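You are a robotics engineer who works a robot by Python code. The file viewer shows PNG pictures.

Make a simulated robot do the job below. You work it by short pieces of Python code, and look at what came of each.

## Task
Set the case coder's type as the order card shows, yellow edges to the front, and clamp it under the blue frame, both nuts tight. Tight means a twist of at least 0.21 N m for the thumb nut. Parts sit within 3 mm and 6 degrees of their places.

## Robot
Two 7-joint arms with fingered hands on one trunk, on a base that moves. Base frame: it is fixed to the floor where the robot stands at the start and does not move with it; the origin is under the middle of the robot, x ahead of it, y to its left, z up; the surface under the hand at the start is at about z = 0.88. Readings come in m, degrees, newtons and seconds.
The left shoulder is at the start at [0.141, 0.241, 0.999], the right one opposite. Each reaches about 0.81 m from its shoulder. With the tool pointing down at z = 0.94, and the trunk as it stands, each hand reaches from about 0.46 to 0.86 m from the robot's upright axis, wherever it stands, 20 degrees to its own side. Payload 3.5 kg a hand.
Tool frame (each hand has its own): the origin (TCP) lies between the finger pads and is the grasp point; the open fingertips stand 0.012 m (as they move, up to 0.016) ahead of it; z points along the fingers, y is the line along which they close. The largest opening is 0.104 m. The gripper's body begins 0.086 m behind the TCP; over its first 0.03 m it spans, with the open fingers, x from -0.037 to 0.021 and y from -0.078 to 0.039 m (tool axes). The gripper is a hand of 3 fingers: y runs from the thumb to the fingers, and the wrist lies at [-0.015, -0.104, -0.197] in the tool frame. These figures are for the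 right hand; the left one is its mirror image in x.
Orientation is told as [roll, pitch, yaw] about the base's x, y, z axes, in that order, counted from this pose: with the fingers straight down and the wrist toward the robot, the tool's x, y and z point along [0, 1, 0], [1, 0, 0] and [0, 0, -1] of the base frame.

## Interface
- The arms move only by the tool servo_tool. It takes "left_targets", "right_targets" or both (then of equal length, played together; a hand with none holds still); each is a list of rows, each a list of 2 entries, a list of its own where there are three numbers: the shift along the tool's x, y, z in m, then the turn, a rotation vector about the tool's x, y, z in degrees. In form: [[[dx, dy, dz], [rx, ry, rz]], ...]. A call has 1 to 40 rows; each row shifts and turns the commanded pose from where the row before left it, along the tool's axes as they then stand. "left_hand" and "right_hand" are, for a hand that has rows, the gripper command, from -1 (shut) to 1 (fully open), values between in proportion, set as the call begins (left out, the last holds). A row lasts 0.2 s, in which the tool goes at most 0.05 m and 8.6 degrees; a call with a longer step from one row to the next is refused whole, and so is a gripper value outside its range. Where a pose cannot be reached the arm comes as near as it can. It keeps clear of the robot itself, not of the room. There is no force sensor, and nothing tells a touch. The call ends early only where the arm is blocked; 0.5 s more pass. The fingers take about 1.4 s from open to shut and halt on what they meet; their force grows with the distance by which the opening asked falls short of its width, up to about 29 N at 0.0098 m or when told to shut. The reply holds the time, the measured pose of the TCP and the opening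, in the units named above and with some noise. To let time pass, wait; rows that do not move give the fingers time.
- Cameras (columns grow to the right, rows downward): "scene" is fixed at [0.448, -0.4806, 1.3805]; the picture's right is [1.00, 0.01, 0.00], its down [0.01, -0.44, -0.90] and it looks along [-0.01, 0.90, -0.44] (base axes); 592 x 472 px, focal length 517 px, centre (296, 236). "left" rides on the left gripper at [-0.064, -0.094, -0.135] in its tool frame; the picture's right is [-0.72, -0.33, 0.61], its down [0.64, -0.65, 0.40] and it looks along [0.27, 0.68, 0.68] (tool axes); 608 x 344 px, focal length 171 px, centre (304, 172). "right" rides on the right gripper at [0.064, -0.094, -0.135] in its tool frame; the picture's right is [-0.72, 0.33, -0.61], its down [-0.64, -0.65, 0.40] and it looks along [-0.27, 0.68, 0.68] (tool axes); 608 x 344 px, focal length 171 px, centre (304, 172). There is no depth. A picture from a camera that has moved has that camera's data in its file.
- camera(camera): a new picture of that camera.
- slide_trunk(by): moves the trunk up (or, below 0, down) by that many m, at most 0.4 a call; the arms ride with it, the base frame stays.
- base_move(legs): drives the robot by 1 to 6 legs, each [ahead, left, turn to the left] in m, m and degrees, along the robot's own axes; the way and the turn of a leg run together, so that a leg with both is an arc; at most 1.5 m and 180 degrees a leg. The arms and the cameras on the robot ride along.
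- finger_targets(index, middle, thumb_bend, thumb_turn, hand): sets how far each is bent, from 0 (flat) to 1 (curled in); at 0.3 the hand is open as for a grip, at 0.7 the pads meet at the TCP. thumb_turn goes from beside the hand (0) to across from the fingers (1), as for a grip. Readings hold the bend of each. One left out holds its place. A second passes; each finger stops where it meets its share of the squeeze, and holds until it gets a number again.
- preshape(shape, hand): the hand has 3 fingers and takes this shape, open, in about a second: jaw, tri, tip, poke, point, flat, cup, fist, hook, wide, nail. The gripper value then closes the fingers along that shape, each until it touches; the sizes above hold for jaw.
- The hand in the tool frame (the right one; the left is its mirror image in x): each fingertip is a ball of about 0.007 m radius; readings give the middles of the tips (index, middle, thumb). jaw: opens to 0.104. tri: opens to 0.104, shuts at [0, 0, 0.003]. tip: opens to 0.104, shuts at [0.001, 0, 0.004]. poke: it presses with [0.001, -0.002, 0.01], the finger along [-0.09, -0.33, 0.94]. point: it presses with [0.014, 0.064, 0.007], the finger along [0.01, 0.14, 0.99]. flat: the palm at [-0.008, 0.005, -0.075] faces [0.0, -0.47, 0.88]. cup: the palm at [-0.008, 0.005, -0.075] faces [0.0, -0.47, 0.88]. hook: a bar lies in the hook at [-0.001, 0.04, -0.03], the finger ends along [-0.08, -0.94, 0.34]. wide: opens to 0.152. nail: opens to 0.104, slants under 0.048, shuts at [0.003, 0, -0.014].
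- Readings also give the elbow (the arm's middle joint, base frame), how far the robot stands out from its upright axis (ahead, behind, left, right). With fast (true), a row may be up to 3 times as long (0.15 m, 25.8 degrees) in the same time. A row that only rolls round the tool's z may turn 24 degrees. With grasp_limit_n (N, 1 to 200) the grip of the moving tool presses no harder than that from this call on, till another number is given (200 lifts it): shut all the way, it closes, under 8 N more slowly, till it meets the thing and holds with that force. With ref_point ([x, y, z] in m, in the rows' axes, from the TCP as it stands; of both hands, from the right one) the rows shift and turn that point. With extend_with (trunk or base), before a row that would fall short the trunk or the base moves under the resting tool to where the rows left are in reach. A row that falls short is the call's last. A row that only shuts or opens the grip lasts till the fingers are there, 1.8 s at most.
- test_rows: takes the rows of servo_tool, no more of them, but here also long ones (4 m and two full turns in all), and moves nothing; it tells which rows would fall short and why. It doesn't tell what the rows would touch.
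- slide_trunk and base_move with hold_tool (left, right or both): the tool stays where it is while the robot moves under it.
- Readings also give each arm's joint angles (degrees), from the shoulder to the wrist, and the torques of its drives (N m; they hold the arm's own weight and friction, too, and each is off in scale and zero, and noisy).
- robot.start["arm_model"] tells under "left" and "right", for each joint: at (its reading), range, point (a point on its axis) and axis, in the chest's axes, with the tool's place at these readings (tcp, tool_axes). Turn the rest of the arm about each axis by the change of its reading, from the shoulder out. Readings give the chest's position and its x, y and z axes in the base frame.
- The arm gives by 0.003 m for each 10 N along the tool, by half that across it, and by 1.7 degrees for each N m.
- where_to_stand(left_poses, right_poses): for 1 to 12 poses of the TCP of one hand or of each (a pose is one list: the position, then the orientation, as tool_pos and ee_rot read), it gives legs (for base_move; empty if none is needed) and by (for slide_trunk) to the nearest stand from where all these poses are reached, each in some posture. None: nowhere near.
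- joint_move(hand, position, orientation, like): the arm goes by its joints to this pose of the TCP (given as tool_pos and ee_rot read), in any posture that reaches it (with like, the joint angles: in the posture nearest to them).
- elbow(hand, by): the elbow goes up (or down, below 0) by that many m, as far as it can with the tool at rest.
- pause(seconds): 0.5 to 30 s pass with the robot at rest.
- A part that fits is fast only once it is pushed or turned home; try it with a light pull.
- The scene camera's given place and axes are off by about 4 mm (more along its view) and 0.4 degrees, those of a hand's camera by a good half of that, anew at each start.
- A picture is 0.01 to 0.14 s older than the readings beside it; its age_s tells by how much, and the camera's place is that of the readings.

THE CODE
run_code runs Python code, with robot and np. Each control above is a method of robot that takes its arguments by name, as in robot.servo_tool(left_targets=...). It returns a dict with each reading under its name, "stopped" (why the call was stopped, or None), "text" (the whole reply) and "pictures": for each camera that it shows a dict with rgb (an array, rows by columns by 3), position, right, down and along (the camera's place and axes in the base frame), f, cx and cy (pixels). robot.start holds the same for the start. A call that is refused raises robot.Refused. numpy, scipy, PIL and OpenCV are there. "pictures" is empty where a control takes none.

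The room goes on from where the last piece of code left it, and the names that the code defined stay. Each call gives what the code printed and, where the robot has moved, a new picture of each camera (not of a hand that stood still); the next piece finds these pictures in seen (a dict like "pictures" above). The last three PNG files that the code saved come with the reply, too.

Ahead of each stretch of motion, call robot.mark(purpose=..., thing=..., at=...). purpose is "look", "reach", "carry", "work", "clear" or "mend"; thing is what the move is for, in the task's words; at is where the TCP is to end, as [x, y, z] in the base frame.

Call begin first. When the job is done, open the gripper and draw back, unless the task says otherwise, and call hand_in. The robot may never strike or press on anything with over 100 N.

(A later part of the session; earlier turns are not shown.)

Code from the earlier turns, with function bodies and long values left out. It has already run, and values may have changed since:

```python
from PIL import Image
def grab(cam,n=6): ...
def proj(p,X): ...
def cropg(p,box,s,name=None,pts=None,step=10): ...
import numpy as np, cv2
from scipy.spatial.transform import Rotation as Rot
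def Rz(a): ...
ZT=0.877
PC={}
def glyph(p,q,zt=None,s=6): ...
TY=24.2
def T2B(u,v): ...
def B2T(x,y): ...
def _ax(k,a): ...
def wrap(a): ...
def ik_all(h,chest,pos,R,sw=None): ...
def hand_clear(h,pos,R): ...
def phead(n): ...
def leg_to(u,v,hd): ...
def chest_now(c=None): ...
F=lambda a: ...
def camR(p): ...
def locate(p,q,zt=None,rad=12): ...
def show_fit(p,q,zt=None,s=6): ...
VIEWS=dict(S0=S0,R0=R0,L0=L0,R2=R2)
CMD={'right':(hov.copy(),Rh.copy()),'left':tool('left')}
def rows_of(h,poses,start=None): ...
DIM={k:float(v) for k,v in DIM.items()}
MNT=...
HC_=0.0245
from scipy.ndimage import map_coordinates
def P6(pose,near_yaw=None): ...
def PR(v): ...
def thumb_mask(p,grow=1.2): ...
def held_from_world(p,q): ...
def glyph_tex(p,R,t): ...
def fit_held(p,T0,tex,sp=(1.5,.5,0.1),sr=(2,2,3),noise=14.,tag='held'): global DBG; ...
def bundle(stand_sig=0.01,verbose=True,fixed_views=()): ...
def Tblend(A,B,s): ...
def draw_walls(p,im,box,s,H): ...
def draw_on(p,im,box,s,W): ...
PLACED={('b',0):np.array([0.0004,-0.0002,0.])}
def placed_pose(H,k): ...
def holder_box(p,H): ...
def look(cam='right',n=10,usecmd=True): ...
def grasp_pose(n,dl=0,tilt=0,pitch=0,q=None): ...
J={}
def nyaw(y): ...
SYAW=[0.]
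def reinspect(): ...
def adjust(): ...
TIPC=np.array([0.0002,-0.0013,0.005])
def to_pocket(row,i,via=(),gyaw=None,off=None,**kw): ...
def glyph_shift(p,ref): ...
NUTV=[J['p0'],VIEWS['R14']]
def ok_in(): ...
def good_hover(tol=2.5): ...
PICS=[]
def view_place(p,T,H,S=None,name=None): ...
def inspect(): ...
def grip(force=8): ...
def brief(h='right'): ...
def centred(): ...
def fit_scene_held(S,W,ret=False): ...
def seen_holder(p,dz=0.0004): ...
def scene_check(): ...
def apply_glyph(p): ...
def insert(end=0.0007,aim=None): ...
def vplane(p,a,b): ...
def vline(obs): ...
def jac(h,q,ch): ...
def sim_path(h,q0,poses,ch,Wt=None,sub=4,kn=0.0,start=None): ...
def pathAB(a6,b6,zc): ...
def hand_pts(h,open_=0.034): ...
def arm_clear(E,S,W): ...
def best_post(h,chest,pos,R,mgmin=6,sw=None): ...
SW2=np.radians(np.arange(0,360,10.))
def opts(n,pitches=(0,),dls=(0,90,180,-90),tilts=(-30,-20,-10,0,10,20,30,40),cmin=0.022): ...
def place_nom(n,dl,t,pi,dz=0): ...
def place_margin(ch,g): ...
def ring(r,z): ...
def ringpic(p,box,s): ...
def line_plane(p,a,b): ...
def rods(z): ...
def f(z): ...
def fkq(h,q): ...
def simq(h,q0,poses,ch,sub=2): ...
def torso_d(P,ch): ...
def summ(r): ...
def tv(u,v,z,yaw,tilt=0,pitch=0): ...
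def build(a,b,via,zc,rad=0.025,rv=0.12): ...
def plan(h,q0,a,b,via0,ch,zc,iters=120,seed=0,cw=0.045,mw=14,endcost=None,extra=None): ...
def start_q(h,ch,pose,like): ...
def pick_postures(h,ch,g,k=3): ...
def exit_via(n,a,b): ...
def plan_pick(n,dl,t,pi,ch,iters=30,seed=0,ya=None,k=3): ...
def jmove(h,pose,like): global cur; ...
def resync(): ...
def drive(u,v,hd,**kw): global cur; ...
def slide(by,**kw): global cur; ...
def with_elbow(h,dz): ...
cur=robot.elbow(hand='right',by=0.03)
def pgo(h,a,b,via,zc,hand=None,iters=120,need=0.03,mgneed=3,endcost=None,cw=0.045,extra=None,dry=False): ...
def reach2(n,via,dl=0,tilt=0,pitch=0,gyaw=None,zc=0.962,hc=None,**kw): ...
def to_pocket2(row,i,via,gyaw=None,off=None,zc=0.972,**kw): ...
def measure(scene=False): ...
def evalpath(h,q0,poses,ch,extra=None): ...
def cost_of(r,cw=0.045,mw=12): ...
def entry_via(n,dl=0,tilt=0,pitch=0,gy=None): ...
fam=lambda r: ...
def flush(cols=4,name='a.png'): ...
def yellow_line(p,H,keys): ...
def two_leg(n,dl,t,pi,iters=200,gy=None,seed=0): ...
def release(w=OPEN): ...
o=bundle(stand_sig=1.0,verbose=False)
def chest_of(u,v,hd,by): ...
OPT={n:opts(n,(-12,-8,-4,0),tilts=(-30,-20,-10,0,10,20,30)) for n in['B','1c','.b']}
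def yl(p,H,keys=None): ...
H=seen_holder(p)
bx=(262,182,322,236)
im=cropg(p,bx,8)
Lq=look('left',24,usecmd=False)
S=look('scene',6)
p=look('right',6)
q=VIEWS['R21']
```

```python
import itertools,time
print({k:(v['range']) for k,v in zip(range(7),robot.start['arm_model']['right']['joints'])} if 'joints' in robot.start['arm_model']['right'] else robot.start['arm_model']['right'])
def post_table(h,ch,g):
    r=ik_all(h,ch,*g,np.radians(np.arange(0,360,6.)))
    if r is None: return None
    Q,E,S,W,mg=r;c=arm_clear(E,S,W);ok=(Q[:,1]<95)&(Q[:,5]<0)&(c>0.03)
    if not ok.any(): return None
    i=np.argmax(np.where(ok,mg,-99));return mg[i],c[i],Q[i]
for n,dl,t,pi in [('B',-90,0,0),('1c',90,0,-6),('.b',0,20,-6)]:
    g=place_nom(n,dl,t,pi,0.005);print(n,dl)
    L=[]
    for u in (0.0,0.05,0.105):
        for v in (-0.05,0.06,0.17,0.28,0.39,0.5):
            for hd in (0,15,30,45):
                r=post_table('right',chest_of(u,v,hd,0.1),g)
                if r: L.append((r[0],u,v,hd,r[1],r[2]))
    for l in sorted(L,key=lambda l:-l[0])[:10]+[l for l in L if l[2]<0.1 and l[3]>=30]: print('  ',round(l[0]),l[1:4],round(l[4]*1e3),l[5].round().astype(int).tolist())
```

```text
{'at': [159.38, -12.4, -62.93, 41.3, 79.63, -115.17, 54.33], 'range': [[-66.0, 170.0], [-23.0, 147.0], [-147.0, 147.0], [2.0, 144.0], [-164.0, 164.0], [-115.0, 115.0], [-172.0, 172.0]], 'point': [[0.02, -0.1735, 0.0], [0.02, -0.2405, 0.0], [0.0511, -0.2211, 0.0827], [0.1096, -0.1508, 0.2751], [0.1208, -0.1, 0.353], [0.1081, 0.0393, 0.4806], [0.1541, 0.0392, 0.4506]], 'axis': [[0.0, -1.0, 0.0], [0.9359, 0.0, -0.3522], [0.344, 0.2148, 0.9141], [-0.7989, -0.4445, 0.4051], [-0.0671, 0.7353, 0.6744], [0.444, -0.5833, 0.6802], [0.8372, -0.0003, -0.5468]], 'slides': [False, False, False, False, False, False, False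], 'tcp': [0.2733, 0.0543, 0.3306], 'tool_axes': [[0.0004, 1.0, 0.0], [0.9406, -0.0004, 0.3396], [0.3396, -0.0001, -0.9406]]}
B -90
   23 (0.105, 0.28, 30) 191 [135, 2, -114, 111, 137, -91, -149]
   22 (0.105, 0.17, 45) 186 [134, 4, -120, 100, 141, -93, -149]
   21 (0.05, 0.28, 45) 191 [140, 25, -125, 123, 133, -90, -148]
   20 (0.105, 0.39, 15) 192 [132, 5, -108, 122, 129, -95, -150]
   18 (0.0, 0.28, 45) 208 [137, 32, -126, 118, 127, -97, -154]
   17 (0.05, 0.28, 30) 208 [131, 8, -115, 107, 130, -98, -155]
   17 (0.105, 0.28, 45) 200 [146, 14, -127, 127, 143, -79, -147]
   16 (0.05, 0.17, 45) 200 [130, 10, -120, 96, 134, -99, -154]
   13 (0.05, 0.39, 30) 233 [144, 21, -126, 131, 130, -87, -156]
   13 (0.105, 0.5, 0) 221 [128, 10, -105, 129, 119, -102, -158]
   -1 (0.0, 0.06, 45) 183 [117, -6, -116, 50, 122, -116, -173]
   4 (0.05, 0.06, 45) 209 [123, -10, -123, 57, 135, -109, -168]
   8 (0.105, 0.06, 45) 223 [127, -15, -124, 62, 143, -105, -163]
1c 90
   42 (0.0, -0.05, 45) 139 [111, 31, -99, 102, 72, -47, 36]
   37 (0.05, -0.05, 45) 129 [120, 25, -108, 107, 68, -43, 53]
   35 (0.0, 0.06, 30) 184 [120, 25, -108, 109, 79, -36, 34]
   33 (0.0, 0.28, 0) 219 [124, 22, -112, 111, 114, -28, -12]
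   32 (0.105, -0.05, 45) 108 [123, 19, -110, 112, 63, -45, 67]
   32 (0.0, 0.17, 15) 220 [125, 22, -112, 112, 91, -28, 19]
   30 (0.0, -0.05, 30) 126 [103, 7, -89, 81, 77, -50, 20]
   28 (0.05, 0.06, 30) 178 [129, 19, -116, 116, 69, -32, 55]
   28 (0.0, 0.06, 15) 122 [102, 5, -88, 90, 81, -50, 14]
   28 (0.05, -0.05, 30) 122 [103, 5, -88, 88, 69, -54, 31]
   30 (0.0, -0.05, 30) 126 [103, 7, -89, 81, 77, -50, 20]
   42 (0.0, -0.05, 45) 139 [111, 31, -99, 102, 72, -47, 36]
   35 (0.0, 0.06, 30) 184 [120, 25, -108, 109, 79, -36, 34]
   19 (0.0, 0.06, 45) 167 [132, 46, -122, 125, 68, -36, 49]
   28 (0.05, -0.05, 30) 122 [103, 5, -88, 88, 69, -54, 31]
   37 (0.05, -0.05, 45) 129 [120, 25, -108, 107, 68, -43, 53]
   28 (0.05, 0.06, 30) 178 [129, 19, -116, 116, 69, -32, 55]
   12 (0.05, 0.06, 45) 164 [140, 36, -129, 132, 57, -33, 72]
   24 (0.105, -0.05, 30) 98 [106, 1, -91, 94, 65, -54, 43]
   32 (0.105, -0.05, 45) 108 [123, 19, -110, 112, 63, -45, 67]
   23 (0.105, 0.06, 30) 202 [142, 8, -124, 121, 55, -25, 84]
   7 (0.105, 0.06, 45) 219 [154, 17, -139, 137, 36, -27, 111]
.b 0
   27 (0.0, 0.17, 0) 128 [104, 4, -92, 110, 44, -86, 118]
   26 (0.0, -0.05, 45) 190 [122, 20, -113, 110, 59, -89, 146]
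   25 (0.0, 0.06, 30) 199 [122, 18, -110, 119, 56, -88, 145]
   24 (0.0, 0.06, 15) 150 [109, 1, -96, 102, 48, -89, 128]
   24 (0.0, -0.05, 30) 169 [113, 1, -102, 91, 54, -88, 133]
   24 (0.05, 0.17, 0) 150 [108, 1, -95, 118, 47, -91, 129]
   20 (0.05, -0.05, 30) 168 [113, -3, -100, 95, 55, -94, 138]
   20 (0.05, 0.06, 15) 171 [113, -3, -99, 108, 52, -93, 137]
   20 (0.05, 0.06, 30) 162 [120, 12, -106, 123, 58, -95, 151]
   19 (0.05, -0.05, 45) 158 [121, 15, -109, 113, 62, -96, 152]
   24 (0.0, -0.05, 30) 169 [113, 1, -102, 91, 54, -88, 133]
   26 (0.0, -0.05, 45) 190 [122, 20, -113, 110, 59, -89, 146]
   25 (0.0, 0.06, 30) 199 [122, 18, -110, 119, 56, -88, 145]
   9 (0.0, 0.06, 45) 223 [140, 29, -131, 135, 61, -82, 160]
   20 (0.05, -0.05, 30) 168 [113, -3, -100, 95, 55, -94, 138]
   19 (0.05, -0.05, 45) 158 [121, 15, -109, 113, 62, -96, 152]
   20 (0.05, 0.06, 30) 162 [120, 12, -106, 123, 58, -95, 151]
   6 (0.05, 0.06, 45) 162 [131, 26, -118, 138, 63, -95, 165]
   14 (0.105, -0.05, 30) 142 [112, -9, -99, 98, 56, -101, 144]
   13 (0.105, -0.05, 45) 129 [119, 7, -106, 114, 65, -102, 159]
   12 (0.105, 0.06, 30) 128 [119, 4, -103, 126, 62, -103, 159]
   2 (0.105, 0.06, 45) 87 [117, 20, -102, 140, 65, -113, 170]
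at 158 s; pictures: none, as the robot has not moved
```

```python
def pick_c(ch,g):
    r=ik_all('right',ch,*g,np.radians(np.arange(0,360,6.)))
    if r is None: return -99
    Q,E,S,W,mg=r;c=arm_clear(E,S,W);ok=(Q[:,1]<95)&(Q[:,5]<0)&(mg>6)&(Q[:,3]>15)
    return c[ok].max()*1e3 if ok.any() else -99
OP={'B':[(-90,t,p) for t in(0,10) for p in(-4,0,4)],'1c':[(90,t,p) for t in(-10,0,10) for p in(-8,-4,0)],'.b':[(0,t,p) for t in(10,20,30) for p in(-8,-4,0)]}
GP={n:[(o,grasp_pose(n,*o),place_nom(n,*o,0.005)) for o in OP[n]] for n in OP}
HCL={n:[min(hand_clear('right',g[0]+[0,0,z],g[1]) for z in(0,.04))*1e3 for o,g,_ in GP[n]] for n in OP}
print({n:[(o,round(c)) for (o,_,_),c in zip(GP[n],HCL[n])] for n in OP})
t0=time.time();RES=[]
for by in (0.1,0.05):
  for u in (0.105,0.085):
    for v in (0.0,0.03,0.06):
        for hd in (35,42,50,58):
            ch=chest_of(u,v,hd,by);row=[]
            for n in OP:
                best=(-999,)
                for (o,g,pl),hc in zip(GP[n],HCL[n]):
                    if hc<24: continue
                    c=min(pick_c(ch,g),hc)
                    if c<10: continue
                    r=post_table('right',ch,pl);m=r[0] if r else -50
                    s=min(c,40)+2*min(m,12)
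                    if s>best[0]: best=(s,round(c),round(m),o)
                row.append(best[1:])
            print(by,u,v,hd,row)
print(time.time()-t0)
```

```text
{'B': [((-90, 0, -4), 62), ((-90, 0, 0), 53), ((-90, 0, 4), 46), ((-90, 10, -4), 48), ((-90, 10, 0), 46), ((-90, 10, 4), 44)], '1c': [((90, -10, -8), 51), ((90, -10, -4), 49), ((90, -10, 0), 46), ((90, 0, -8), 40), ((90, 0, -4), 38), ((90, 0, 0), 36), ((90, 10, -8), 30), ((90, 10, -4), 28), ((90, 10, 0), 26)], '.b': [((0, 10, -8), 13), ((0, 10, -4), 13), ((0, 10, 0), 13), ((0, 20, -8), 31), ((0, 20, -4), 32), ((0, 20, 0), 33), ((0, 30, -8), 49), ((0, 30, -4), 49), ((0, 30, 0), 41)]}
0.1 0.105 0.0 35 [(62, -50, (-90, 0, -4)), (44, 28, (90, -10, -8)), (32, 16, (0, 20, -4))]
0.1 0.105 0.0 42 [(62, -50, (-90, 0, -4)), (47, 20, (90, -10, -8)), (31, 14, (0, 20, 0))]
0.1 0.105 0.0 50 [(46, 7, (-90, 0, 4)), (40, 13, (90, 0, -8)), (49, 7, (0, 30, -8))]
0.1 0.105 0.0 58 [(46, 14, (-90, 0, 4)), (33, 11, (90, 0, 0)), (33, 4, (0, 20, 0))]
0.1 0.105 0.03 35 [(62, -50, (-90, 0, -4)), (41, 20, (90, -10, -8)), (30, 13, (0, 20, -4))]
0.1 0.105 0.03 42 [(46, 2, (-90, 0, 4)), (43, 13, (90, -10, -8)), (41, 8, (0, 30, -8))]
0.1 0.105 0.03 50 [(46, 12, (-90, 0, 4)), (38, 10, (90, 0, -4)), (45, 1, (0, 30, -8))]
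0.1 0.105 0.03 58 [(52, 14, (-90, 0, 0)), (35, 2, (90, 0, -4)), (40, -50, (0, 30, -8))]
0.1 0.105 0.06 35 [(36, -2, (-90, 0, 4)), (37, 16, (90, 0, -8)), (31, 7, (0, 20, -8))]
0.1 0.105 0.06 42 [(41, 8, (-90, 0, 4)), (40, 9, (90, 0, -8)), (31, 5, (0, 20, -4))]
0.1 0.105 0.06 50 [(50, 12, (-90, 0, 0)), (40, 1, (90, 0, -8)), (34, -50, (0, 30, -8))]
0.1 0.105 0.06 58 [(52, 15, (-90, 0, -4)), (34, -50, (90, 0, -8)), (31, -50, (0, 20, -8))]
0.1 0.085 0.0 35 [(50, -50, (-90, 0, -4)), (33, 29, (90, -10, -8)), (23, 14, (0, 20, -8))]
0.1 0.085 0.0 42 [(62, -50, (-90, 0, -4)), (39, 23, (90, 0, -8)), (31, 11, (0, 20, -8))]
0.1 0.085 0.0 50 [(42, 5, (-90, 0, 4)), (40, 15, (90, 0, -8)), (32, 9, (0, 20, -4))]
0.1 0.085 0.0 58 [(40, 11, (-90, 0, 4)), (40, 7, (90, 0, -8)), (30, 3, (0, 20, -4))]
0.1 0.085 0.03 35 [(45, -50, (-90, 0, -4)), (30, 22, (90, -10, -8)), (22, 12, (0, 20, -8))]
0.1 0.085 0.03 42 [(33, 2, (-90, 0, 4)), (35, 14, (90, -10, -8)), (31, 8, (0, 20, -8))]
0.1 0.085 0.03 50 [(36, 10, (-90, 0, 4)), (37, 9, (90, 0, -8)), (25, 6, (0, 20, -4))]
0.1 0.085 0.03 58 [(42, 13, (-90, 0, 0)), (32, 1, (90, 0, -8)), (31, -50, (0, 20, -8))]
0.1 0.085 0.06 35 [(25, -7, (-90, 0, 0)), (25, 15, (90, -10, -8)), (17, 10, (0, 20, -8))]
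0.1 0.085 0.06 42 [(37, 4, (-90, 0, 0)), (25, 10, (90, 0, -8)), (27, 4, (0, 20, -8))]
0.1 0.085 0.06 50 [(38, 11, (-90, 0, 0)), (27, 2, (90, 0, -8)), (28, -50, (0, 20, -8))]
0.1 0.085 0.06 58 [(40, 12, (-90, 0, -4)), (22, -50, (90, -10, -8)), (22, -50, (0, 20, -8))]
0.05 0.105 0.0 35 [(62, -50, (-90, 0, -4)), (51, 25, (90, -10, -8)), (33, 18, (0, 20, 0))]
0.05 0.105 0.0 42 [(46, -6, (-90, 0, 4)), (51, 18, (90, -10, -8)), (33, 13, (0, 20, 0))]
0.05 0.105 0.0 50 [(46, 7, (-90, 0, 4)), (43, 13, (90, -10, -4)), (33, 8, (0, 20, 0))]
0.05 0.105 0.0 58 [(46, 12, (-90, 0, 4)), (36, 9, (90, 0, 0)), (33, 2, (0, 20, 0))]
0.05 0.105 0.03 35 [(46, -11, (-90, 0, 4)), (48, 18, (90, -10, -8)), (33, 15, (0, 20, 0))]
0.05 0.105 0.03 42 [(46, 3, (-90, 0, 4)), (40, 14, (90, -10, -4)), (33, 10, (0, 20, 0))]
0.05 0.105 0.03 50 [(46, 11, (-90, 0, 4)), (35, 11, (90, 0, 0)), (33, 3, (0, 20, 0))]
0.05 0.105 0.03 58 [(43, 17, (-90, 0, 4)), (27, 3, (90, 0, 0)), (44, -50, (0, 30, -8))]
0.05 0.105 0.06 35 [(46, -1, (-90, 0, 4)), (40, 13, (90, 0, -8)), (32, 10, (0, 20, -4))]
0.05 0.105 0.06 42 [(46, 9, (-90, 0, 4)), (38, 9, (90, 0, -4)), (32, 4, (0, 20, -4))]
0.05 0.105 0.06 50 [(42, 15, (-90, 0, 4)), (36, 1, (90, 0, -4)), (42, -50, (0, 30, -8))]
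0.05 0.105 0.06 58 [(42, 15, (-90, 0, 0)), (35, -50, (90, 0, -8)), (31, -50, (0, 20, -8))]
0.05 0.085 0.0 35 [(62, -50, (-90, 0, -4)), (44, 26, (90, -10, -8)), (32, 17, (0, 20, -4))]
0.05 0.085 0.0 42 [(46, -6, (-90, 0, 4)), (46, 18, (90, -10, -8)), (32, 13, (0, 20, -4))]
0.05 0.085 0.0 50 [(46, 5, (-90, 0, 4)), (40, 12, (90, 0, -8)), (30, 10, (0, 20, 0))]
0.05 0.085 0.0 58 [(42, 12, (-90, 0, 4)), (35, 7, (90, 0, -4)), (32, 2, (0, 20, -4))]
0.05 0.085 0.03 35 [(37, -11, (-90, 0, 4)), (40, 19, (90, -10, -8)), (31, 12, (0, 20, -8))]
0.05 0.085 0.03 42 [(42, 3, (-90, 0, 4)), (40, 14, (90, 0, -8)), (32, 10, (0, 20, -4))]
0.05 0.085 0.03 50 [(40, 10, (-90, 0, 4)), (40, 6, (90, 0, -8)), (32, 3, (0, 20, -4))]
0.05 0.085 0.03 58 [(42, 11, (-90, 0, 0)), (23, 1, (90, 0, -4)), (31, -50, (0, 20, -8))]
0.05 0.085 0.06 35 [(30, 0, (-90, 0, 4)), (35, 13, (90, -10, -8)), (31, 9, (0, 20, -8))]
0.05 0.085 0.06 42 [(34, 8, (-90, 0, 4)), (37, 8, (90, 0, -8)), (31, 5, (0, 20, -8))]
0.05 0.085 0.06 50 [(41, 10, (-90, 0, 0)), (21, 3, (90, 0, -4)), (31, -50, (0, 20, -8))]
0.05 0.085 0.06 58 [(37, 11, (-90, 0, -4)), (23, -50, (90, -10, -8)), (24, -50, (0, 20, -8))]
4.234173774719238
at 158 s; pictures: none, as the robot has not moved
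```

```python
def sim_hold(h,q,pose,s0,s1,n=10):
    for s in np.linspace(0,1,n+1)[1:]:
        ch=chest_of(*(np.array(s0)*(1-s)+np.array(s1)*s));o,_=simq(h,q,[pose],ch);q=o[-1,:7]
    return q
x,y,th=cur['robot x, y, heading'];sE=(*B2T(x,y),th-TY,0.1);sF=(0.095,0.045,49,0.1)
chE=chest_now();chF=chest_of(*sF);print(chE[0],chest_of(*sE)[0])
a=P6(CMD['right'],0);P1=tv(0.56,-0.05,0.985,40)
path=build(a,P1,[],0.968);r=evalpath('right',cur['right_joint angles'],path,chE);print(summ(r))
q1=sim_hold('right',r['q'],PR(P1),sE,sF);print(q1.round())
for o in [(-90,0,0),(-90,0,4)]:
    gy=phead('B')-90;b=P6(grasp_pose('B',*o),gy);pl=P6(place_nom('B',*o,0.011),270)
    print(o,gy,[q.round().astype(int).tolist() for q in pick_postures('right',chF,grasp_pose('B',*o))])
    v1,c1,r1=plan('right',q1,P1,b,[tv(0.70,-0.14,0.98,60),tv(0.83,-0.11,0.975,80)],chF,0.962,150);print(summ(r1),[np.r_[B2T(*x[:2]),x[2:]].round(2).tolist() for x in v1])
    v2,c2,r2=plan('right',r1['q'],b,pl,[tv(0.82,-0.11,0.975,90),tv(0.60,-0.10,0.98,140),tv(0.47,0.15,0.98,220)],chF,0.972,300);print(summ(r2),[np.r_[B2T(*x[:2]),x[2:]].round(2).tolist() for x in v2])
```

```text
[0.1005 0.0778 1.107 ] [0.1021 0.0825 1.1065]
arm 142 hand 67 self 83 margin 0(j4) err 0.0 rows 13 dq 12 q [124, 85, -91, 142, 79, -76, 49]
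[134. 138. -73. 153.  99. -94.  23.]
(-90, 0, 0) 85.98015864621937 [[56, 67, -5, 54, 85, -94, -63], [80, 79, -57, 54, 113, -80, -65], [134, 78, -131, 54, 136, -70, -72]]
arm 37 hand 52 self 196 margin -7(j4) err 0.0 rows 18 dq 15 q [110, 80, -98, 54, 125, -74, -68] [[0.61, -0.09, 1.11, 33.47, -8.72, 25.93], [0.77, -0.24, 0.99, 71.48, 10.69, 5.98]]
arm 43 hand 46 self 47 margin 2(j6) err 0.0 rows 33 dq 13 q [122, -8, -117, 62, 135, -110, -158] [[0.79, -0.15, 0.99, 109.88, -7.67, 2.69], [0.63, -0.09, 1.03, 130.2, -19.87, -22.01], [0.31, 0.13, 0.91, 219.6, -37.0, -17.94]]
(-90, 0, 4) 85.98015864621937 [[59, 66, -8, 54, 81, -96, -61], [85, 78, -61, 54, 109, -81, -63], [133, 77, -130, 54, 132, -72, -69]]
arm 32 hand 45 self 199 margin -6(j4) err 0.0 rows 17 dq 14 q [109, 79, -95, 54, 120, -76, -65] [[0.61, -0.16, 1.09, 45.33, -7.89, 28.81], [0.81, -0.15, 0.83, 55.3, 30.67, 5.7]]
arm 32 hand 44 self 140 margin 5(j6) err 0.0 rows 32 dq 11 q [122, -4, -112, 68, 131, -107, -155] [[0.82, -0.14, 0.98, 106.88, -0.54, 3.98], [0.61, -0.12, 1.02, 128.37, -29.45, -13.65], [0.41, 0.26, 0.93, 217.93, -28.16, -6.97]]
at 158 s; pictures: none, as the robot has not moved
```

```python
vs=lambda V:[np.r_[B2T(*x[:2]),x[2:]].round(2).tolist() for x in V]
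P1=tv(0.76,-0.14,0.975,72)
best=None
for sd in range(3):
    v0,c0,r0=plan('right',cur['right_joint angles'],a,P1,[tv(0.52,0.12,0.98,25),tv(0.60,-0.09,0.98,55)],chE,0.965,200,seed=sd,endcost=fam);print(round(c0),summ(r0),vs(v0))
    if best is None or c0<best[1]: best=(v0,c0,r0)
v0,c0,r0=best
for sF in [(0.095,0.045,49,0.1),(0.105,0.06,50,0.1)]:
  chF=chest_of(*sF)
  q1=sim_hold('right',r0['q'],PR(P1),sE,sF);print(sF,q1.round())
  for o in [(-90,0,0),(-90,0,4)]:
    gy=phead('B')-90;b=P6(grasp_pose('B',*o),gy);pl=P6(place_nom('B',*o,0.011),270)
    v1,c1,r1=plan('right',q1,P1,b,[tv(0.85,-0.08,0.97,82)],chF,0.962,60);print(o,summ(r1),vs(v1))
    v2,c2,r2=plan('right',r1['q'],b,pl,[tv(0.82,-0.11,0.975,90),tv(0.60,-0.10,0.98,140),tv(0.47,0.15,0.98,220)],chF,0.972,300);print('   ',summ(r2),vs(v2))
```

```text
21 arm 128 hand 46 self 102 margin 9(j6) err 0.0 rows 19 dq 16 q [118, 75, -96, 76, 116, -71, -43] [[0.6, 0.05, 1.03, 39.63, -1.01, -4.87], [0.63, -0.16, 1.04, 48.62, -4.39, -4.43]]
20 arm 130 hand 46 self 113 margin 9(j6) err 0.0 rows 19 dq 15 q [119, 75, -98, 76, 117, -71, -43] [[0.58, 0.1, 0.93, 41.12, -6.19, 0.6], [0.58, -0.13, 1.05, 62.08, 0.84, -2.81]]
22 arm 128 hand 52 self 113 margin 10(j6) err 0.0 rows 20 dq 16 q [116, 75, -93, 76, 116, -72, -43] [[0.53, 0.2, 0.95, 30.89, 8.52, 5.98], [0.59, -0.17, 1.01, 40.35, -1.71, 8.73]]
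(0.095, 0.045, 49, 0.1) [126. 116. -86.  89. 107. -90. -47.]
(-90, 0, 0) arm 44 hand 52 self 329 margin 25(j6) err 0.0 rows 10 dq 8 q [113, 80, -102, 54, 126, -74, -68] [[0.85, -0.05, 0.97, 82.0, 0.0, 0.88]]
    arm 43 hand 47 self 150 margin 0(j6) err 0.0 rows 33 dq 14 q [118, -6, -110, 62, 129, -113, -155] [[0.84, -0.18, 1.0, 90.29, 5.4, 2.47], [0.63, -0.1, 1.02, 128.27, -15.01, -9.65], [0.42, 0.28, 0.94, 217.08, -16.42, 0.06]]
(-90, 0, 4) arm 33 hand 45 self 330 margin 24(j6) err 0.0 rows 10 dq 8 q [112, 79, -99, 54, 121, -76, -65] [[0.85, -0.08, 0.97, 82.0, 0.0, 4.65]]
    arm 32 hand 45 self 115 margin 5(j6) err 0.0 rows 32 dq 12 q [122, -4, -112, 68, 131, -107, -155] [[0.82, -0.17, 0.98, 101.35, 0.04, -3.71], [0.57, -0.07, 1.0, 141.73, -27.98, -9.56], [0.41, 0.16, 0.92, 209.69, -27.57, -9.34]]
(0.105, 0.06, 50, 0.1) [126. 120. -84.  89. 107. -93. -49.]
(-90, 0, 0) arm 45 hand 52 self 323 margin 22(j6) err 0.0 rows 9 dq 7 q [117, 86, -105, 59, 125, -74, -68] [[0.83, -0.07, 0.94, 82.0, -0.49, 0.0]]
    arm 44 hand 46 self 103 margin -1(j6) err 0.0 rows 32 dq 10 q [115, -1, -103, 71, 126, -114, -147] [[0.81, -0.17, 0.97, 96.93, 0.2, -6.47], [0.58, -0.08, 1.03, 134.6, -10.88, -14.48], [0.43, 0.11, 0.98, 189.31, -8.54, -6.03]]
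(-90, 0, 4) arm 34 hand 45 self 323 margin 22(j6) err 0.0 rows 10 dq 7 q [115, 84, -101, 59, 120, -76, -65] [[0.85, -0.06, 0.97, 82.0, 0.0, 2.33]]
    arm 33 hand 47 self 99 margin 7(j6) err 0.0 rows 35 dq 13 q [122, 0, -110, 76, 131, -105, -149] [[0.83, -0.16, 0.93, 96.37, -4.51, -15.56], [0.62, -0.12, 1.04, 107.14, -18.54, -6.82], [0.38, 0.17, 0.94, 234.98, -27.98, -13.22]]
at 158 s; pictures: none, as the robot has not moved
```

```python
for sF in [(0.105,0.06,44,0.1),(0.105,0.06,47,0.1)]:
    chF=chest_of(*sF);q1=sim_hold('right',r0['q'],PR(P1),sE,sF);print(sF,q1.round())
    for o in [(-90,0,4),(-90,-10,4),(-90,10,4),(-90,10,0),(-90,-10,0)]:
        gy=phead('B')-90;b=P6(grasp_pose('B',*o),gy);pl=P6(place_nom('B',*o,0.011),270)
        v1,c1,r1=plan('right',q1,P1,b,[tv(0.85,-0.08,0.97,82)],chF,0.962,40)
        v2,c2,r2=plan('right',r1['q'],b,pl,[tv(0.82,-0.11,0.975,90),tv(0.60,-0.10,0.98,140),tv(0.47,0.15,0.98,220)],chF,0.972,200);print(o,summ(r2),'best',np.round(post_table('right',chF,PR(pl))[0]) if post_table('right',chF,PR(pl)) else None)
    for o in [(90,0,-4),(90,0,-8),(90,-10,-8)]:
        gy=phead('1c')+90;b=P6(grasp_pose('1c',*o),gy);pl=P6(place_nom('1c',*o,0.011),90)
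        v1,c1,r1=plan('right',q1,P1,b,[tv(0.88,-0.06,0.97,65)],chF,0.962,40)
        v2,c2,r2=plan('right',r1['q'],b,pl,[tv(0.82,-0.11,0.975,70),tv(0.60,-0.10,0.98,90),tv(0.50,0.15,0.98,100)],chF,0.972,200);print(o,summ(r2),'best',post_table('right',chF,PR(pl)))
```

```text
(0.105, 0.06, 44, 0.1) [126. 112. -89.  90. 109. -88. -46.]
(-90, 0, 4) arm 34 hand 44 self 100 margin 7(j6) err 0.0 rows 33 dq 12 q [125, -11, -115, 66, 135, -105, -158] best 11.0
(-90, -10, 4) arm 30 hand 34 self 106 margin 6(j5) err 0.0 rows 32 dq 12 q [122, -7, -113, 64, 138, -106, -164] best 8.0
(-90, 10, 4) arm 9 hand 43 self 70 margin 6(j6) err 0.0 rows 35 dq 14 q [126, -15, -116, 67, 131, -106, -151] best 8.0
(-90, 10, 0) arm 22 hand 45 self 57 margin 2(j6) err 0.0 rows 34 dq 14 q [125, -18, -119, 61, 134, -110, -154] best 5.0
(-90, -10, 0) arm 42 hand 43 self 39 margin 1(j6) err 0.0 rows 33 dq 13 q [120, -11, -115, 57, 139, -111, -166] best 5.0
(90, 0, -4) arm 27 hand 38 self 71 margin 9(j4) err 0.0 rows 27 dq 17 q [121, 34, -103, 134, 60, -57, 68] best (np.float64(9.724420616897987), np.float64(0.2236504969575221), array([ 154.3433,   16.3638, -136.82  ,  134.2756,   46.3512,  -25.0978,  101.934 ]))
(90, 0, -8) arm 37 hand 40 self 66 margin 6(j4) err 0.0 rows 26 dq 18 q [116, 37, -100, 137, 54, -58, 69] best (np.float64(6.795395251134721), np.float64(0.2207404581664325), array([ 154.2851,   16.9946, -138.4246,  137.2046,   31.8619,  -27.8552,  114.5366]))
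(90, -10, -8) arm 28 hand 43 self 47 margin 4(j4) err 0.0 rows 27 dq 18 q [115, 31, -98, 139, 49, -71, 70] best (np.float64(4.891197305266189), np.float64(0.25284902582956953), array([ 163.7362,    2.1436, -141.5518,  139.1088,   24.5776,  -31.0597,  129.9481]))
(0.105, 0.06, 47, 0.1) [126. 116. -86.  90. 108. -90. -47.]
(-90, 0, 4) arm 34 hand 45 self 107 margin 5(j6) err 0.0 rows 31 dq 13 q [121, -4, -110, 71, 130, -107, -152] best 14.0
(-90, -10, 4) arm 30 hand 34 self 122 margin 7(j6) err 0.0 rows 33 dq 12 q [120, -1, -110, 69, 135, -105, -159] best 11.0
(-90, 10, 4) arm 13 hand 43 self 45 margin 6(j6) err 0.0 rows 34 dq 11 q [125, -10, -115, 72, 130, -105, -147] best 12.0
(-90, 10, 0) arm 25 hand 45 self 97 margin 4(j6) err 0.0 rows 34 dq 13 q [126, -14, -120, 67, 135, -107, -152] best 8.0
(-90, -10, 0) arm 41 hand 43 self 99 margin 3(j6) err 0.0 rows 32 dq 12 q [120, -5, -113, 64, 138, -109, -163] best 7.0
(90, 0, -4) arm 27 hand 38 self 72 margin 6(j4) err 0.0 rows 26 dq 15 q [114, 40, -96, 137, 60, -64, 66] best (np.float64(6.700064183576387), np.float64(0.2242878065929073), array([ 156.5645,   18.5992, -139.7779,  137.2999,   43.5879,  -25.9809,  105.4642]))
(90, 0, -8) arm 37 hand 40 self 67 margin 3(j4) err 0.0 rows 27 dq 13 q [117, 41, -101, 140, 53, -60, 71] best (np.float64(3.8009524782640938), np.float64(0.2213452619655532), array([ 156.4752,   19.154 , -141.4492,  140.199 ,   29.7519,  -29.0997,  117.3236]))
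(90, -10, -8) arm 28 hand 45 self 48 margin 1(j4) err 0.0 rows 28 dq 17 q [107, 35, -91, 142, 48, -78, 66] best (np.float64(1.9577730679743581), np.float64(0.25284902582956953), array([ 165.1554,    3.7524, -143.9621,  142.0422,   23.5953,  -32.5839,  131.8458]))
at 158 s; pictures: none, as the robot has not moved
```

```python
gB=grasp_pose('B',-90,0,4)
robot.mark(purpose='reach',thing='type B',at=F(gB[0]))
r=pgo('right',a,P1,v0,0.965,iters=0);SYAW[0]=72
pB0=look(n=8);PICS.append(cv2.resize(np.uint8(np.clip(pB0['rgb'],0,255)),None,fx=2,fy=2,interpolation=cv2.INTER_CUBIC));flush()
print(leg_to(0.105,0.06,44))
```

```text
plan: arm 130 hand 46 self 113 margin 9(j6) err 0.0 rows 19 dq 15 q [119, 75, -98, 76, 117, -71, -43] [[0.58, 0.1, 0.93, 41.12, -6.19, 0.6], [0.58, -0.13, 1.05, 62.08, 0.84, -2.81]]
t 161.8 stop None right [ 0.759 -0.139  0.975] err mm [-1.5  0.5  0.2] deg [-0.1 -0.2 -0.1] w 0.0299 q [122, 75, -101, 77, 117, -70, -43] elbow [ 0.493 -0.363  1.131]
[0.07771683515825742, 0.024975299712349786, 13.800000000000011]
at 162 s; pictures: scene, right, a.png
```

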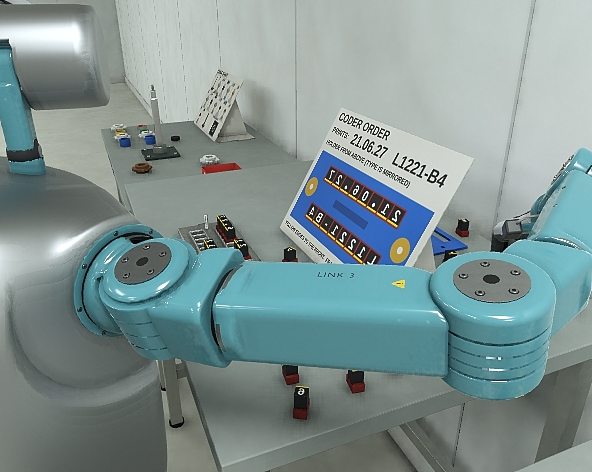

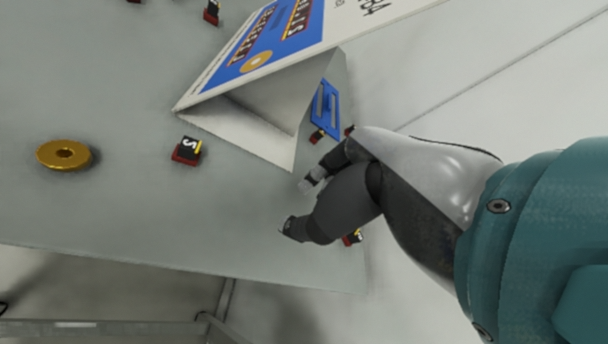

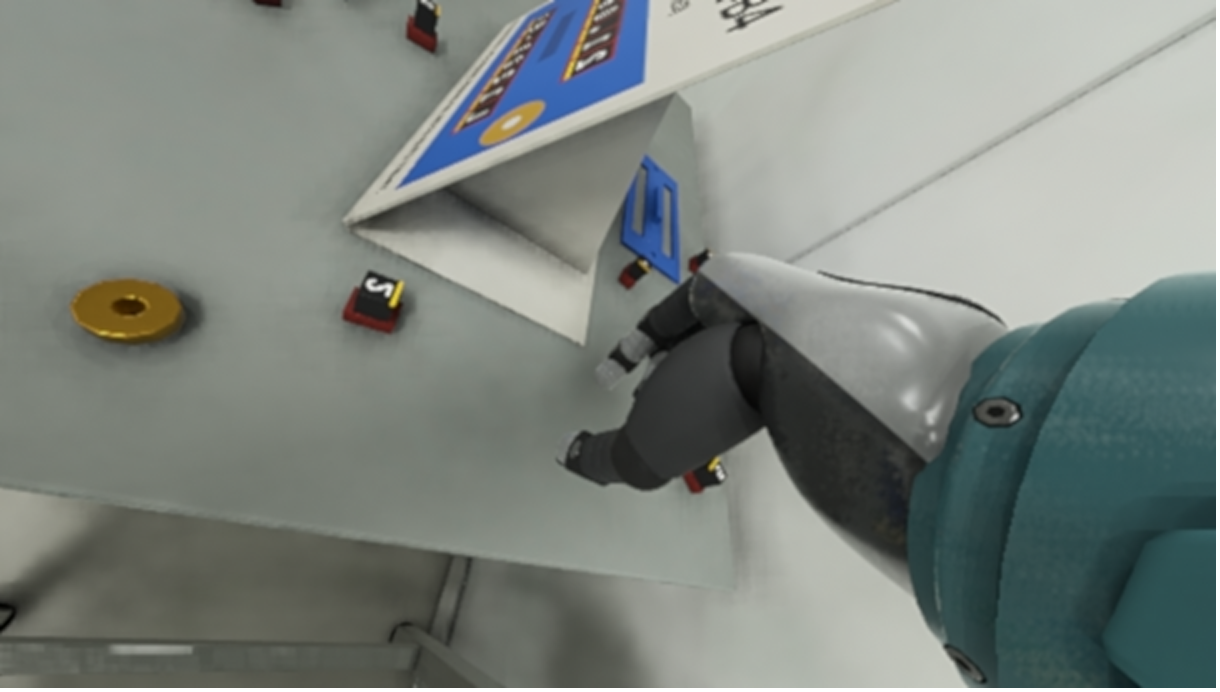

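```python
NUTV.append(pB0)
q_,e_=locate(pB0,PC['2e'],rad=0);print((q_-PC['2e'])*[1e3,1e3,1],e_);PICS.append(glyph(pB0,q_,s=8)[:,::-1])
keep=CMD['right']
drive(0.105,0.06,44,hold_tool='right')
print('moved',(CMD['right'][0]-keep[0])*1e3,cur['chest position'],chest_of(0.105,0.06,44,0.1)[0]);flush()
```

```text
[ 1.0902 -1.093   0.1682] 5.883626548468607
base [0.101 0.055] 43.5
t 164.4 stop None right [ 0.76  -0.139  0.977] err mm [0. 0. 0.] deg [0. 0. 0.] w 0.0299 q [128, 111, -90, 90, 108, -88, -46] elbow [ 0.489 -0.31   1.066]
moved [-0.3005  0.7553  1.8   ] [0.1007, 0.1683, 1.1049] [0.1007 0.1717 1.1065]
at 164 s; pictures: scene, left, a.png
```

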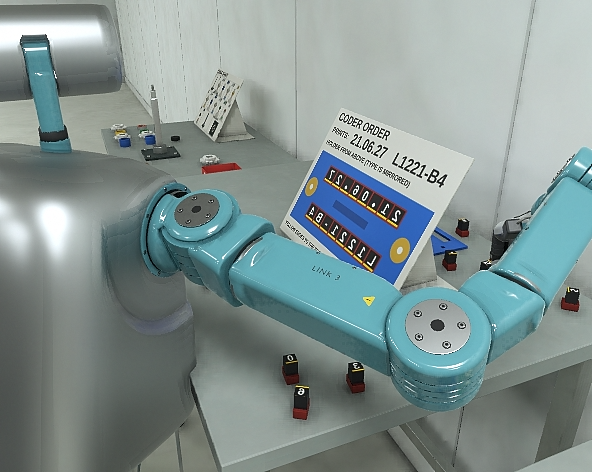

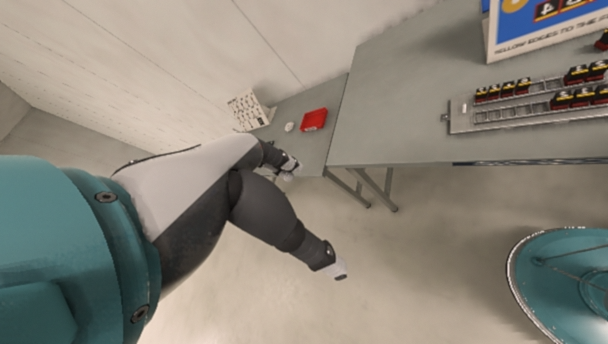

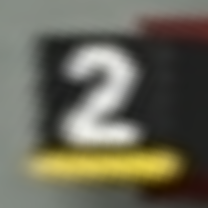

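```python
def settle(h='right',n=20):
    p=look(h,n,usecmd=False);d=p['tp']-CMD[h][0];print('cmd shift',(d*1e3).round(2),np.degrees(Rot.from_matrix(CMD[h][1].T@p['tR']).as_rotvec()).round(2));return p
p=settle();print((p['tp']-keep[0])*1e3,np.degrees(Rot.from_matrix(keep[1].T@p['tR']).as_rotvec()))
raw=grab('right',20);mt,mR=MNT['right'];R=camR(raw);U,_,Vt=np.linalg.svd(R);tR=(U@Vt)@mR.T;tp=raw['position']-tR@mt
print((tp-keep[0])*1e3,np.degrees(Rot.from_matrix(keep[1].T@tR).as_rotvec()))
```

```text
cmd shift [-0.16 -1.01 -0.54] [-0.04  0.05 -0.03]
[-0.4588 -0.2571  1.2558] [ 0.0554 -0.2517  0.0679]
[-0.617  -1.2696  0.7115] [ 0.0106 -0.2035  0.036 ]
at 164 s; pictures: none, as the robot has not moved
```

```python
CMD['right']=Tblend(keep,(p['tp'],p['tR']),0.5)
def endq(n,dl,t,pi,gy,via2,zc=0.972):
    ch=chest_now();b=P6(grasp_pose(n,dl,t,pi),nyaw(phead(n)+dl));pl=P6(place_nom(n,dl,t,pi,0.011),gy);return b,pl,ch
o=(-90,0,4);gy=phead('B')-90;b=P6(grasp_pose('B',*o),gy);pl=P6(place_nom('B',*o,0.011),270);chF=chest_now();a=P6(CMD['right'],SYAW[0])
v1,c1,r1=plan('right',cur['right_joint angles'],a,b,[tv(0.85,-0.08,0.97,82)],chF,0.962,100);print(summ(r1),vs(v1))
best=None
for sd in range(3):
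    v2,c2,r2=plan('right',r1['q'],b,pl,[tv(0.82,-0.14,0.975,95),tv(0.60,-0.10,0.98,140),tv(0.45,0.15,0.98,220)],chF,0.972,400,seed=sd);print(round(c2),summ(r2),vs(v2))
    if best is None or c2<best[1]: best=(v2,c2,r2)
vB=best[0]
rows=rows_of('right',build(a,b,v1,0.962));print(robot.test_rows(right_targets=rows)['text'])
allp=build(a,b,v1,0.962)+build(b,pl,vB,0.972)
print(len(allp))
if len(allp)>40: allp=allp[1:len(rows):3]+[PR(b)]+allp[len(rows):]
print(robot.test_rows(right_targets=rows_of('right',allp))['text'])
```

```text
arm 35 hand 45 self 338 margin 27(j6) err 0.0 rows 10 dq 9 q [112, 72, -100, 54, 123, -75, -65] [[0.85, -0.07, 0.97, 83.34, -0.46, 6.57]]
63 arm 34 hand 46 self 93 margin 6(j5) err 0.0 rows 33 dq 14 q [125, -12, -115, 64, 135, -106, -159] [[0.83, -0.18, 0.95, 108.17, -3.05, 2.83], [0.6, -0.1, 0.99, 144.73, -38.31, -15.27], [0.4, 0.13, 0.94, 205.26, -38.38, -11.11]]
64 arm 34 hand 45 self 116 margin 5(j6) err 0.0 rows 32 dq 14 q [123, -11, -112, 64, 132, -107, -157] [[0.81, -0.15, 1.01, 105.01, 5.32, -7.82], [0.58, -0.1, 0.97, 131.99, -25.19, -12.47], [0.44, 0.08, 0.97, 215.79, -33.16, -3.59]]
64 arm 34 hand 45 self 88 margin 5(j6) err 0.0 rows 32 dq 11 q [123, -11, -113, 64, 133, -107, -158] [[0.84, -0.18, 0.98, 108.57, -7.39, 7.73], [0.59, -0.08, 0.98, 142.79, -33.28, -7.42], [0.37, 0.22, 0.98, 230.74, -31.35, 0.8]]
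every row is in reach
right fingertips at the last pose, as now bent (base frame): [[0.783, 0.395, 0.907], [0.799, 0.376, 0.959], [0.799, 0.351, 0.911]]
43
every row is in reach
right fingertips at the last pose, as now bent (base frame): [[0.237, 0.497, 0.927], [0.219, 0.515, 0.98], [0.218, 0.54, 0.932]]
at 164 s; pictures: scene
```

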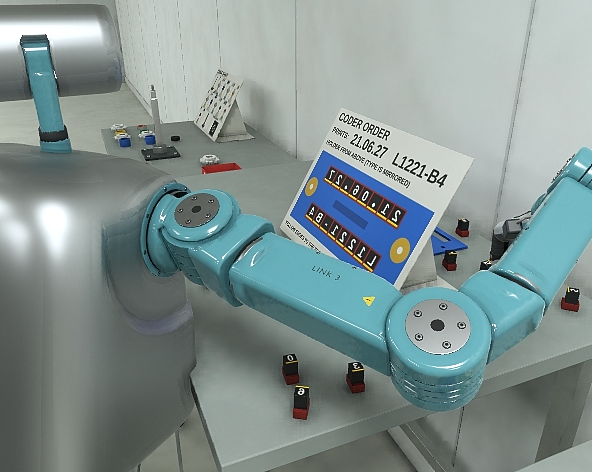

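```python
reach2('B',v1,-90,0,4,iters=0);PICS.append(cropg(J['p0'],(150,60,400,300),3,step=50));flush()
```

```text
plan: arm 35 hand 45 self 338 margin 27(j6) err 0.0 rows 10 dq 9 q [112, 72, -100, 54, 123, -75, -65] [[0.85, -0.07, 0.97, 83.34, -0.46, 6.57]]
t 166.8 stop None right [0.876 0.017 0.912] err mm [ 0.5  1.5 -0.3] deg [-0.2 -0.2 -0.4] w 0.0313 q [108, 72, -96, 54, 121, -75, -64] elbow [ 0.622 -0.166  1.113]
piece B seen - map [0.6 0.8 6.1] | off grip point [-0.5  0.2 -0.2] yaw 6.2 e 2.7
at 167 s; pictures: scene, right, a.png
```

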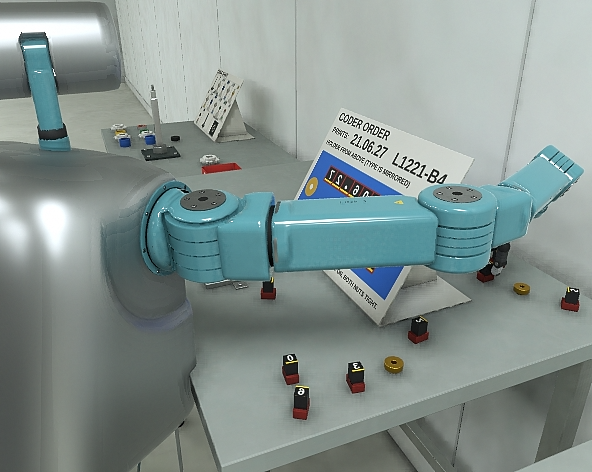

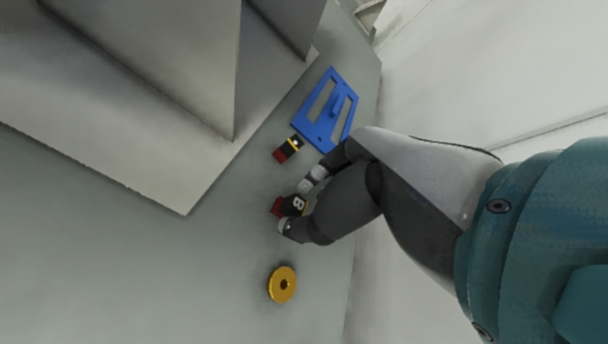

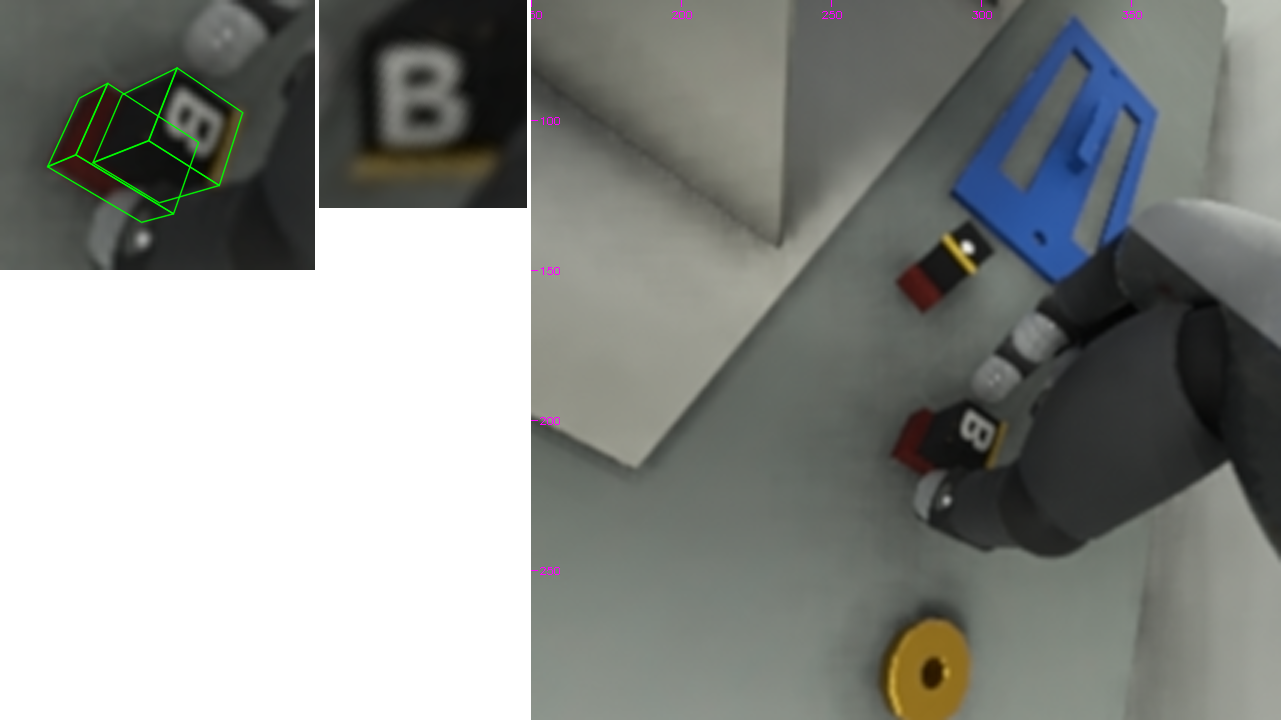

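```python
pB=J['p0'];NUTV.append(pB);FRV=[VIEWS['R21'],pB0,pB]
def stripe(p,q,zt=None):
    """direction and place of the yellow stripe on the top face, piece frame"""
    zt=ZT if zt is None else zt;R=Rz(q[2]);t=np.r_[q[:2],zt]
    xs=np.arange(-.013,-.002,.0002);ys=np.arange(-.006,.00601,.001);X,Y=np.meshgrid(xs,ys)
    uv=proj(p,np.stack([X,Y,np.full_like(X,DIM['H'])],-1)@R.T+t)-.5;I=p['rgb'].astype(float);ye=(I[...,0]+I[...,1])/2-I[...,2]
    w=map_coordinates(ye,[uv[...,1],uv[...,0]],order=3);w=np.clip(w-0.4*w.max(1,keepdims=True),0,None);c=(w*X).sum(1)/w.sum(1);k=np.polyfit(ys,c,1)
    return round(-np.degrees(np.arctan(k[0])),1),round(k[1]*1e3,2)
for d in (0,-1.5,-3,-4.5):
    q=J['q']+[0,0,d];print(d,stripe(pB,q));PICS.extend([glyph(pB,q,s=10)[:,::-1]])
for d in (0,-1.5,-4.5): PICS.append(show_fit(pB,J['q']+[0,0,d],s=7))
flush();print(-DIM['sl']/2+DIM['yw']/2-DIM['yp'])
```

```text
0 (np.float64(-1.5), np.float64(-7.46))
-1.5 (np.float64(0.0), np.float64(-7.45))
-3 (np.float64(1.5), np.float64(-7.45))
-4.5 (np.float64(3.0), np.float64(-7.46))
-0.007861301974236458
at 167 s; pictures: a.png
```

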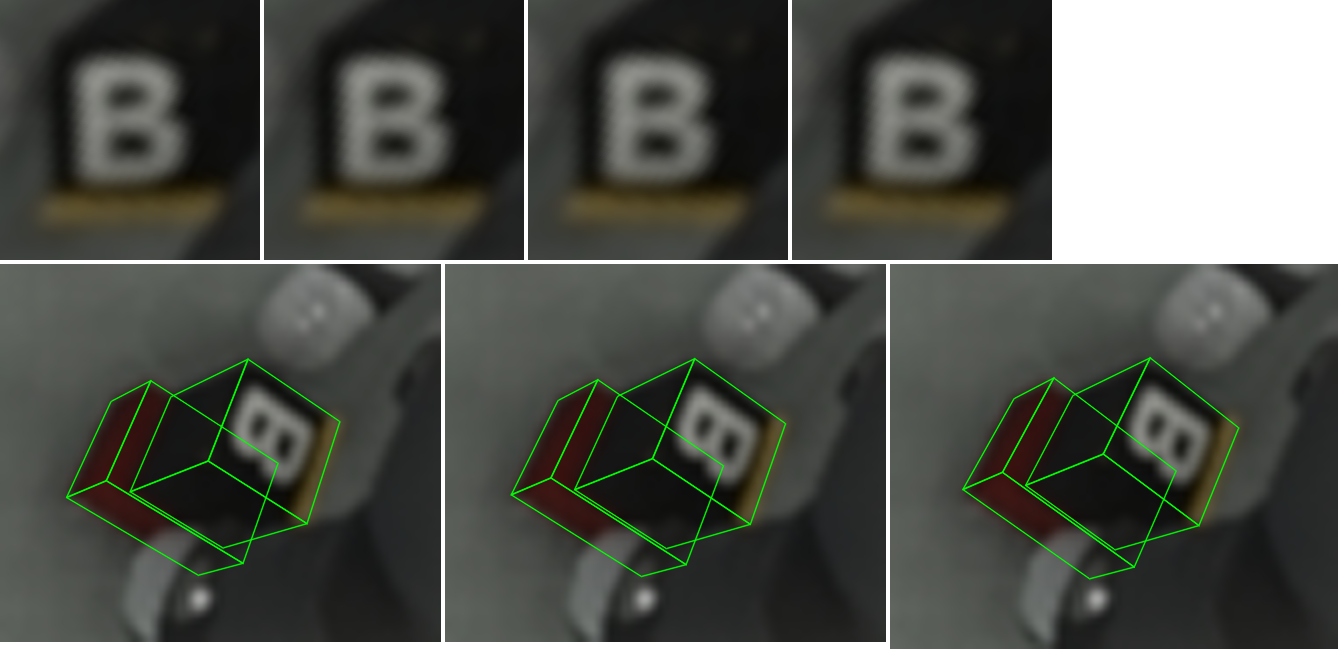

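```python
def inspect():
    p=look();n=J['n'];m=thumb_mask(p)
    q,e=locate({**p,'mask':m},PC[n],rad=0);st=stripe(p,q);q[2]+=1.5 if J['dl']==0 and abs(J['tilt'])<12 else 0.6*st[0]
    T0=held_from_world(p,q);J.update(p0=p,q=q,T0=T0,tex=glyph_tex(p,Rz(q[2]),np.r_[q[:2],ZT]))
    off=(T0[0]+T0[1]@[0,0,HC_]-TIPC)*1e3;dy=wrap(q[2]-TY+J['dl']-P6((p['tp'],p['tR']))[3]);J['off']=off;J['dy']=dy
    print('piece',n,'seen - map',((q-PC[n])*[1e3,1e3,1]).round(1),'| off grip point',off.round(1),'yaw',round(dy,1),'e',round(e,1),'stripe',st)
    PICS.extend([show_fit(p,q,s=5),glyph(p,q,s=8)[:,::-1]])
J['q'][2]-=1.5
adjust();SYAW[0]=P6(CMD['right'],SYAW[0])[3]
if centred(): grip()
PICS.append(DBG);flush()
```

```text
piece B seen - map [ 0.3 -0.6 -0. ] | off grip point [-0.3 -0.6  0.4] yaw -0.2 e 2.8 stripe (np.float64(0.1), np.float64(-7.39))
width 0.0111 [[0.0014, 0.0118, 0.0053], [-0.009, -0.004, -0.0517], [-0.0002, -0.0142, 0.0027]]
open change [-0.01  0.23  0.12 -0.82  0.09 -0.53] sd [0.05 0.07 0.08 0.26 0.21 0.41] grip pt [-0.06 -1.67  5.54] foot [-0.01  0.38 29.96] rms 4.6
held change [-0.16  0.97  0.09  3.93 -0.34 -2.28] sd [0.06 0.09 0.09 0.33 0.24 0.54] grip pt [-0.21 -0.09  5.63] foot [-0.26  0.28 30.13] rms 4.4
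turn in grip [ 3.9 -0.3 -2.3]
held grip pt [-0.22 -0.32  5.5 ] foot [-0.28  0.38 29.99]
at 169 s; pictures: scene, right, a.png
```

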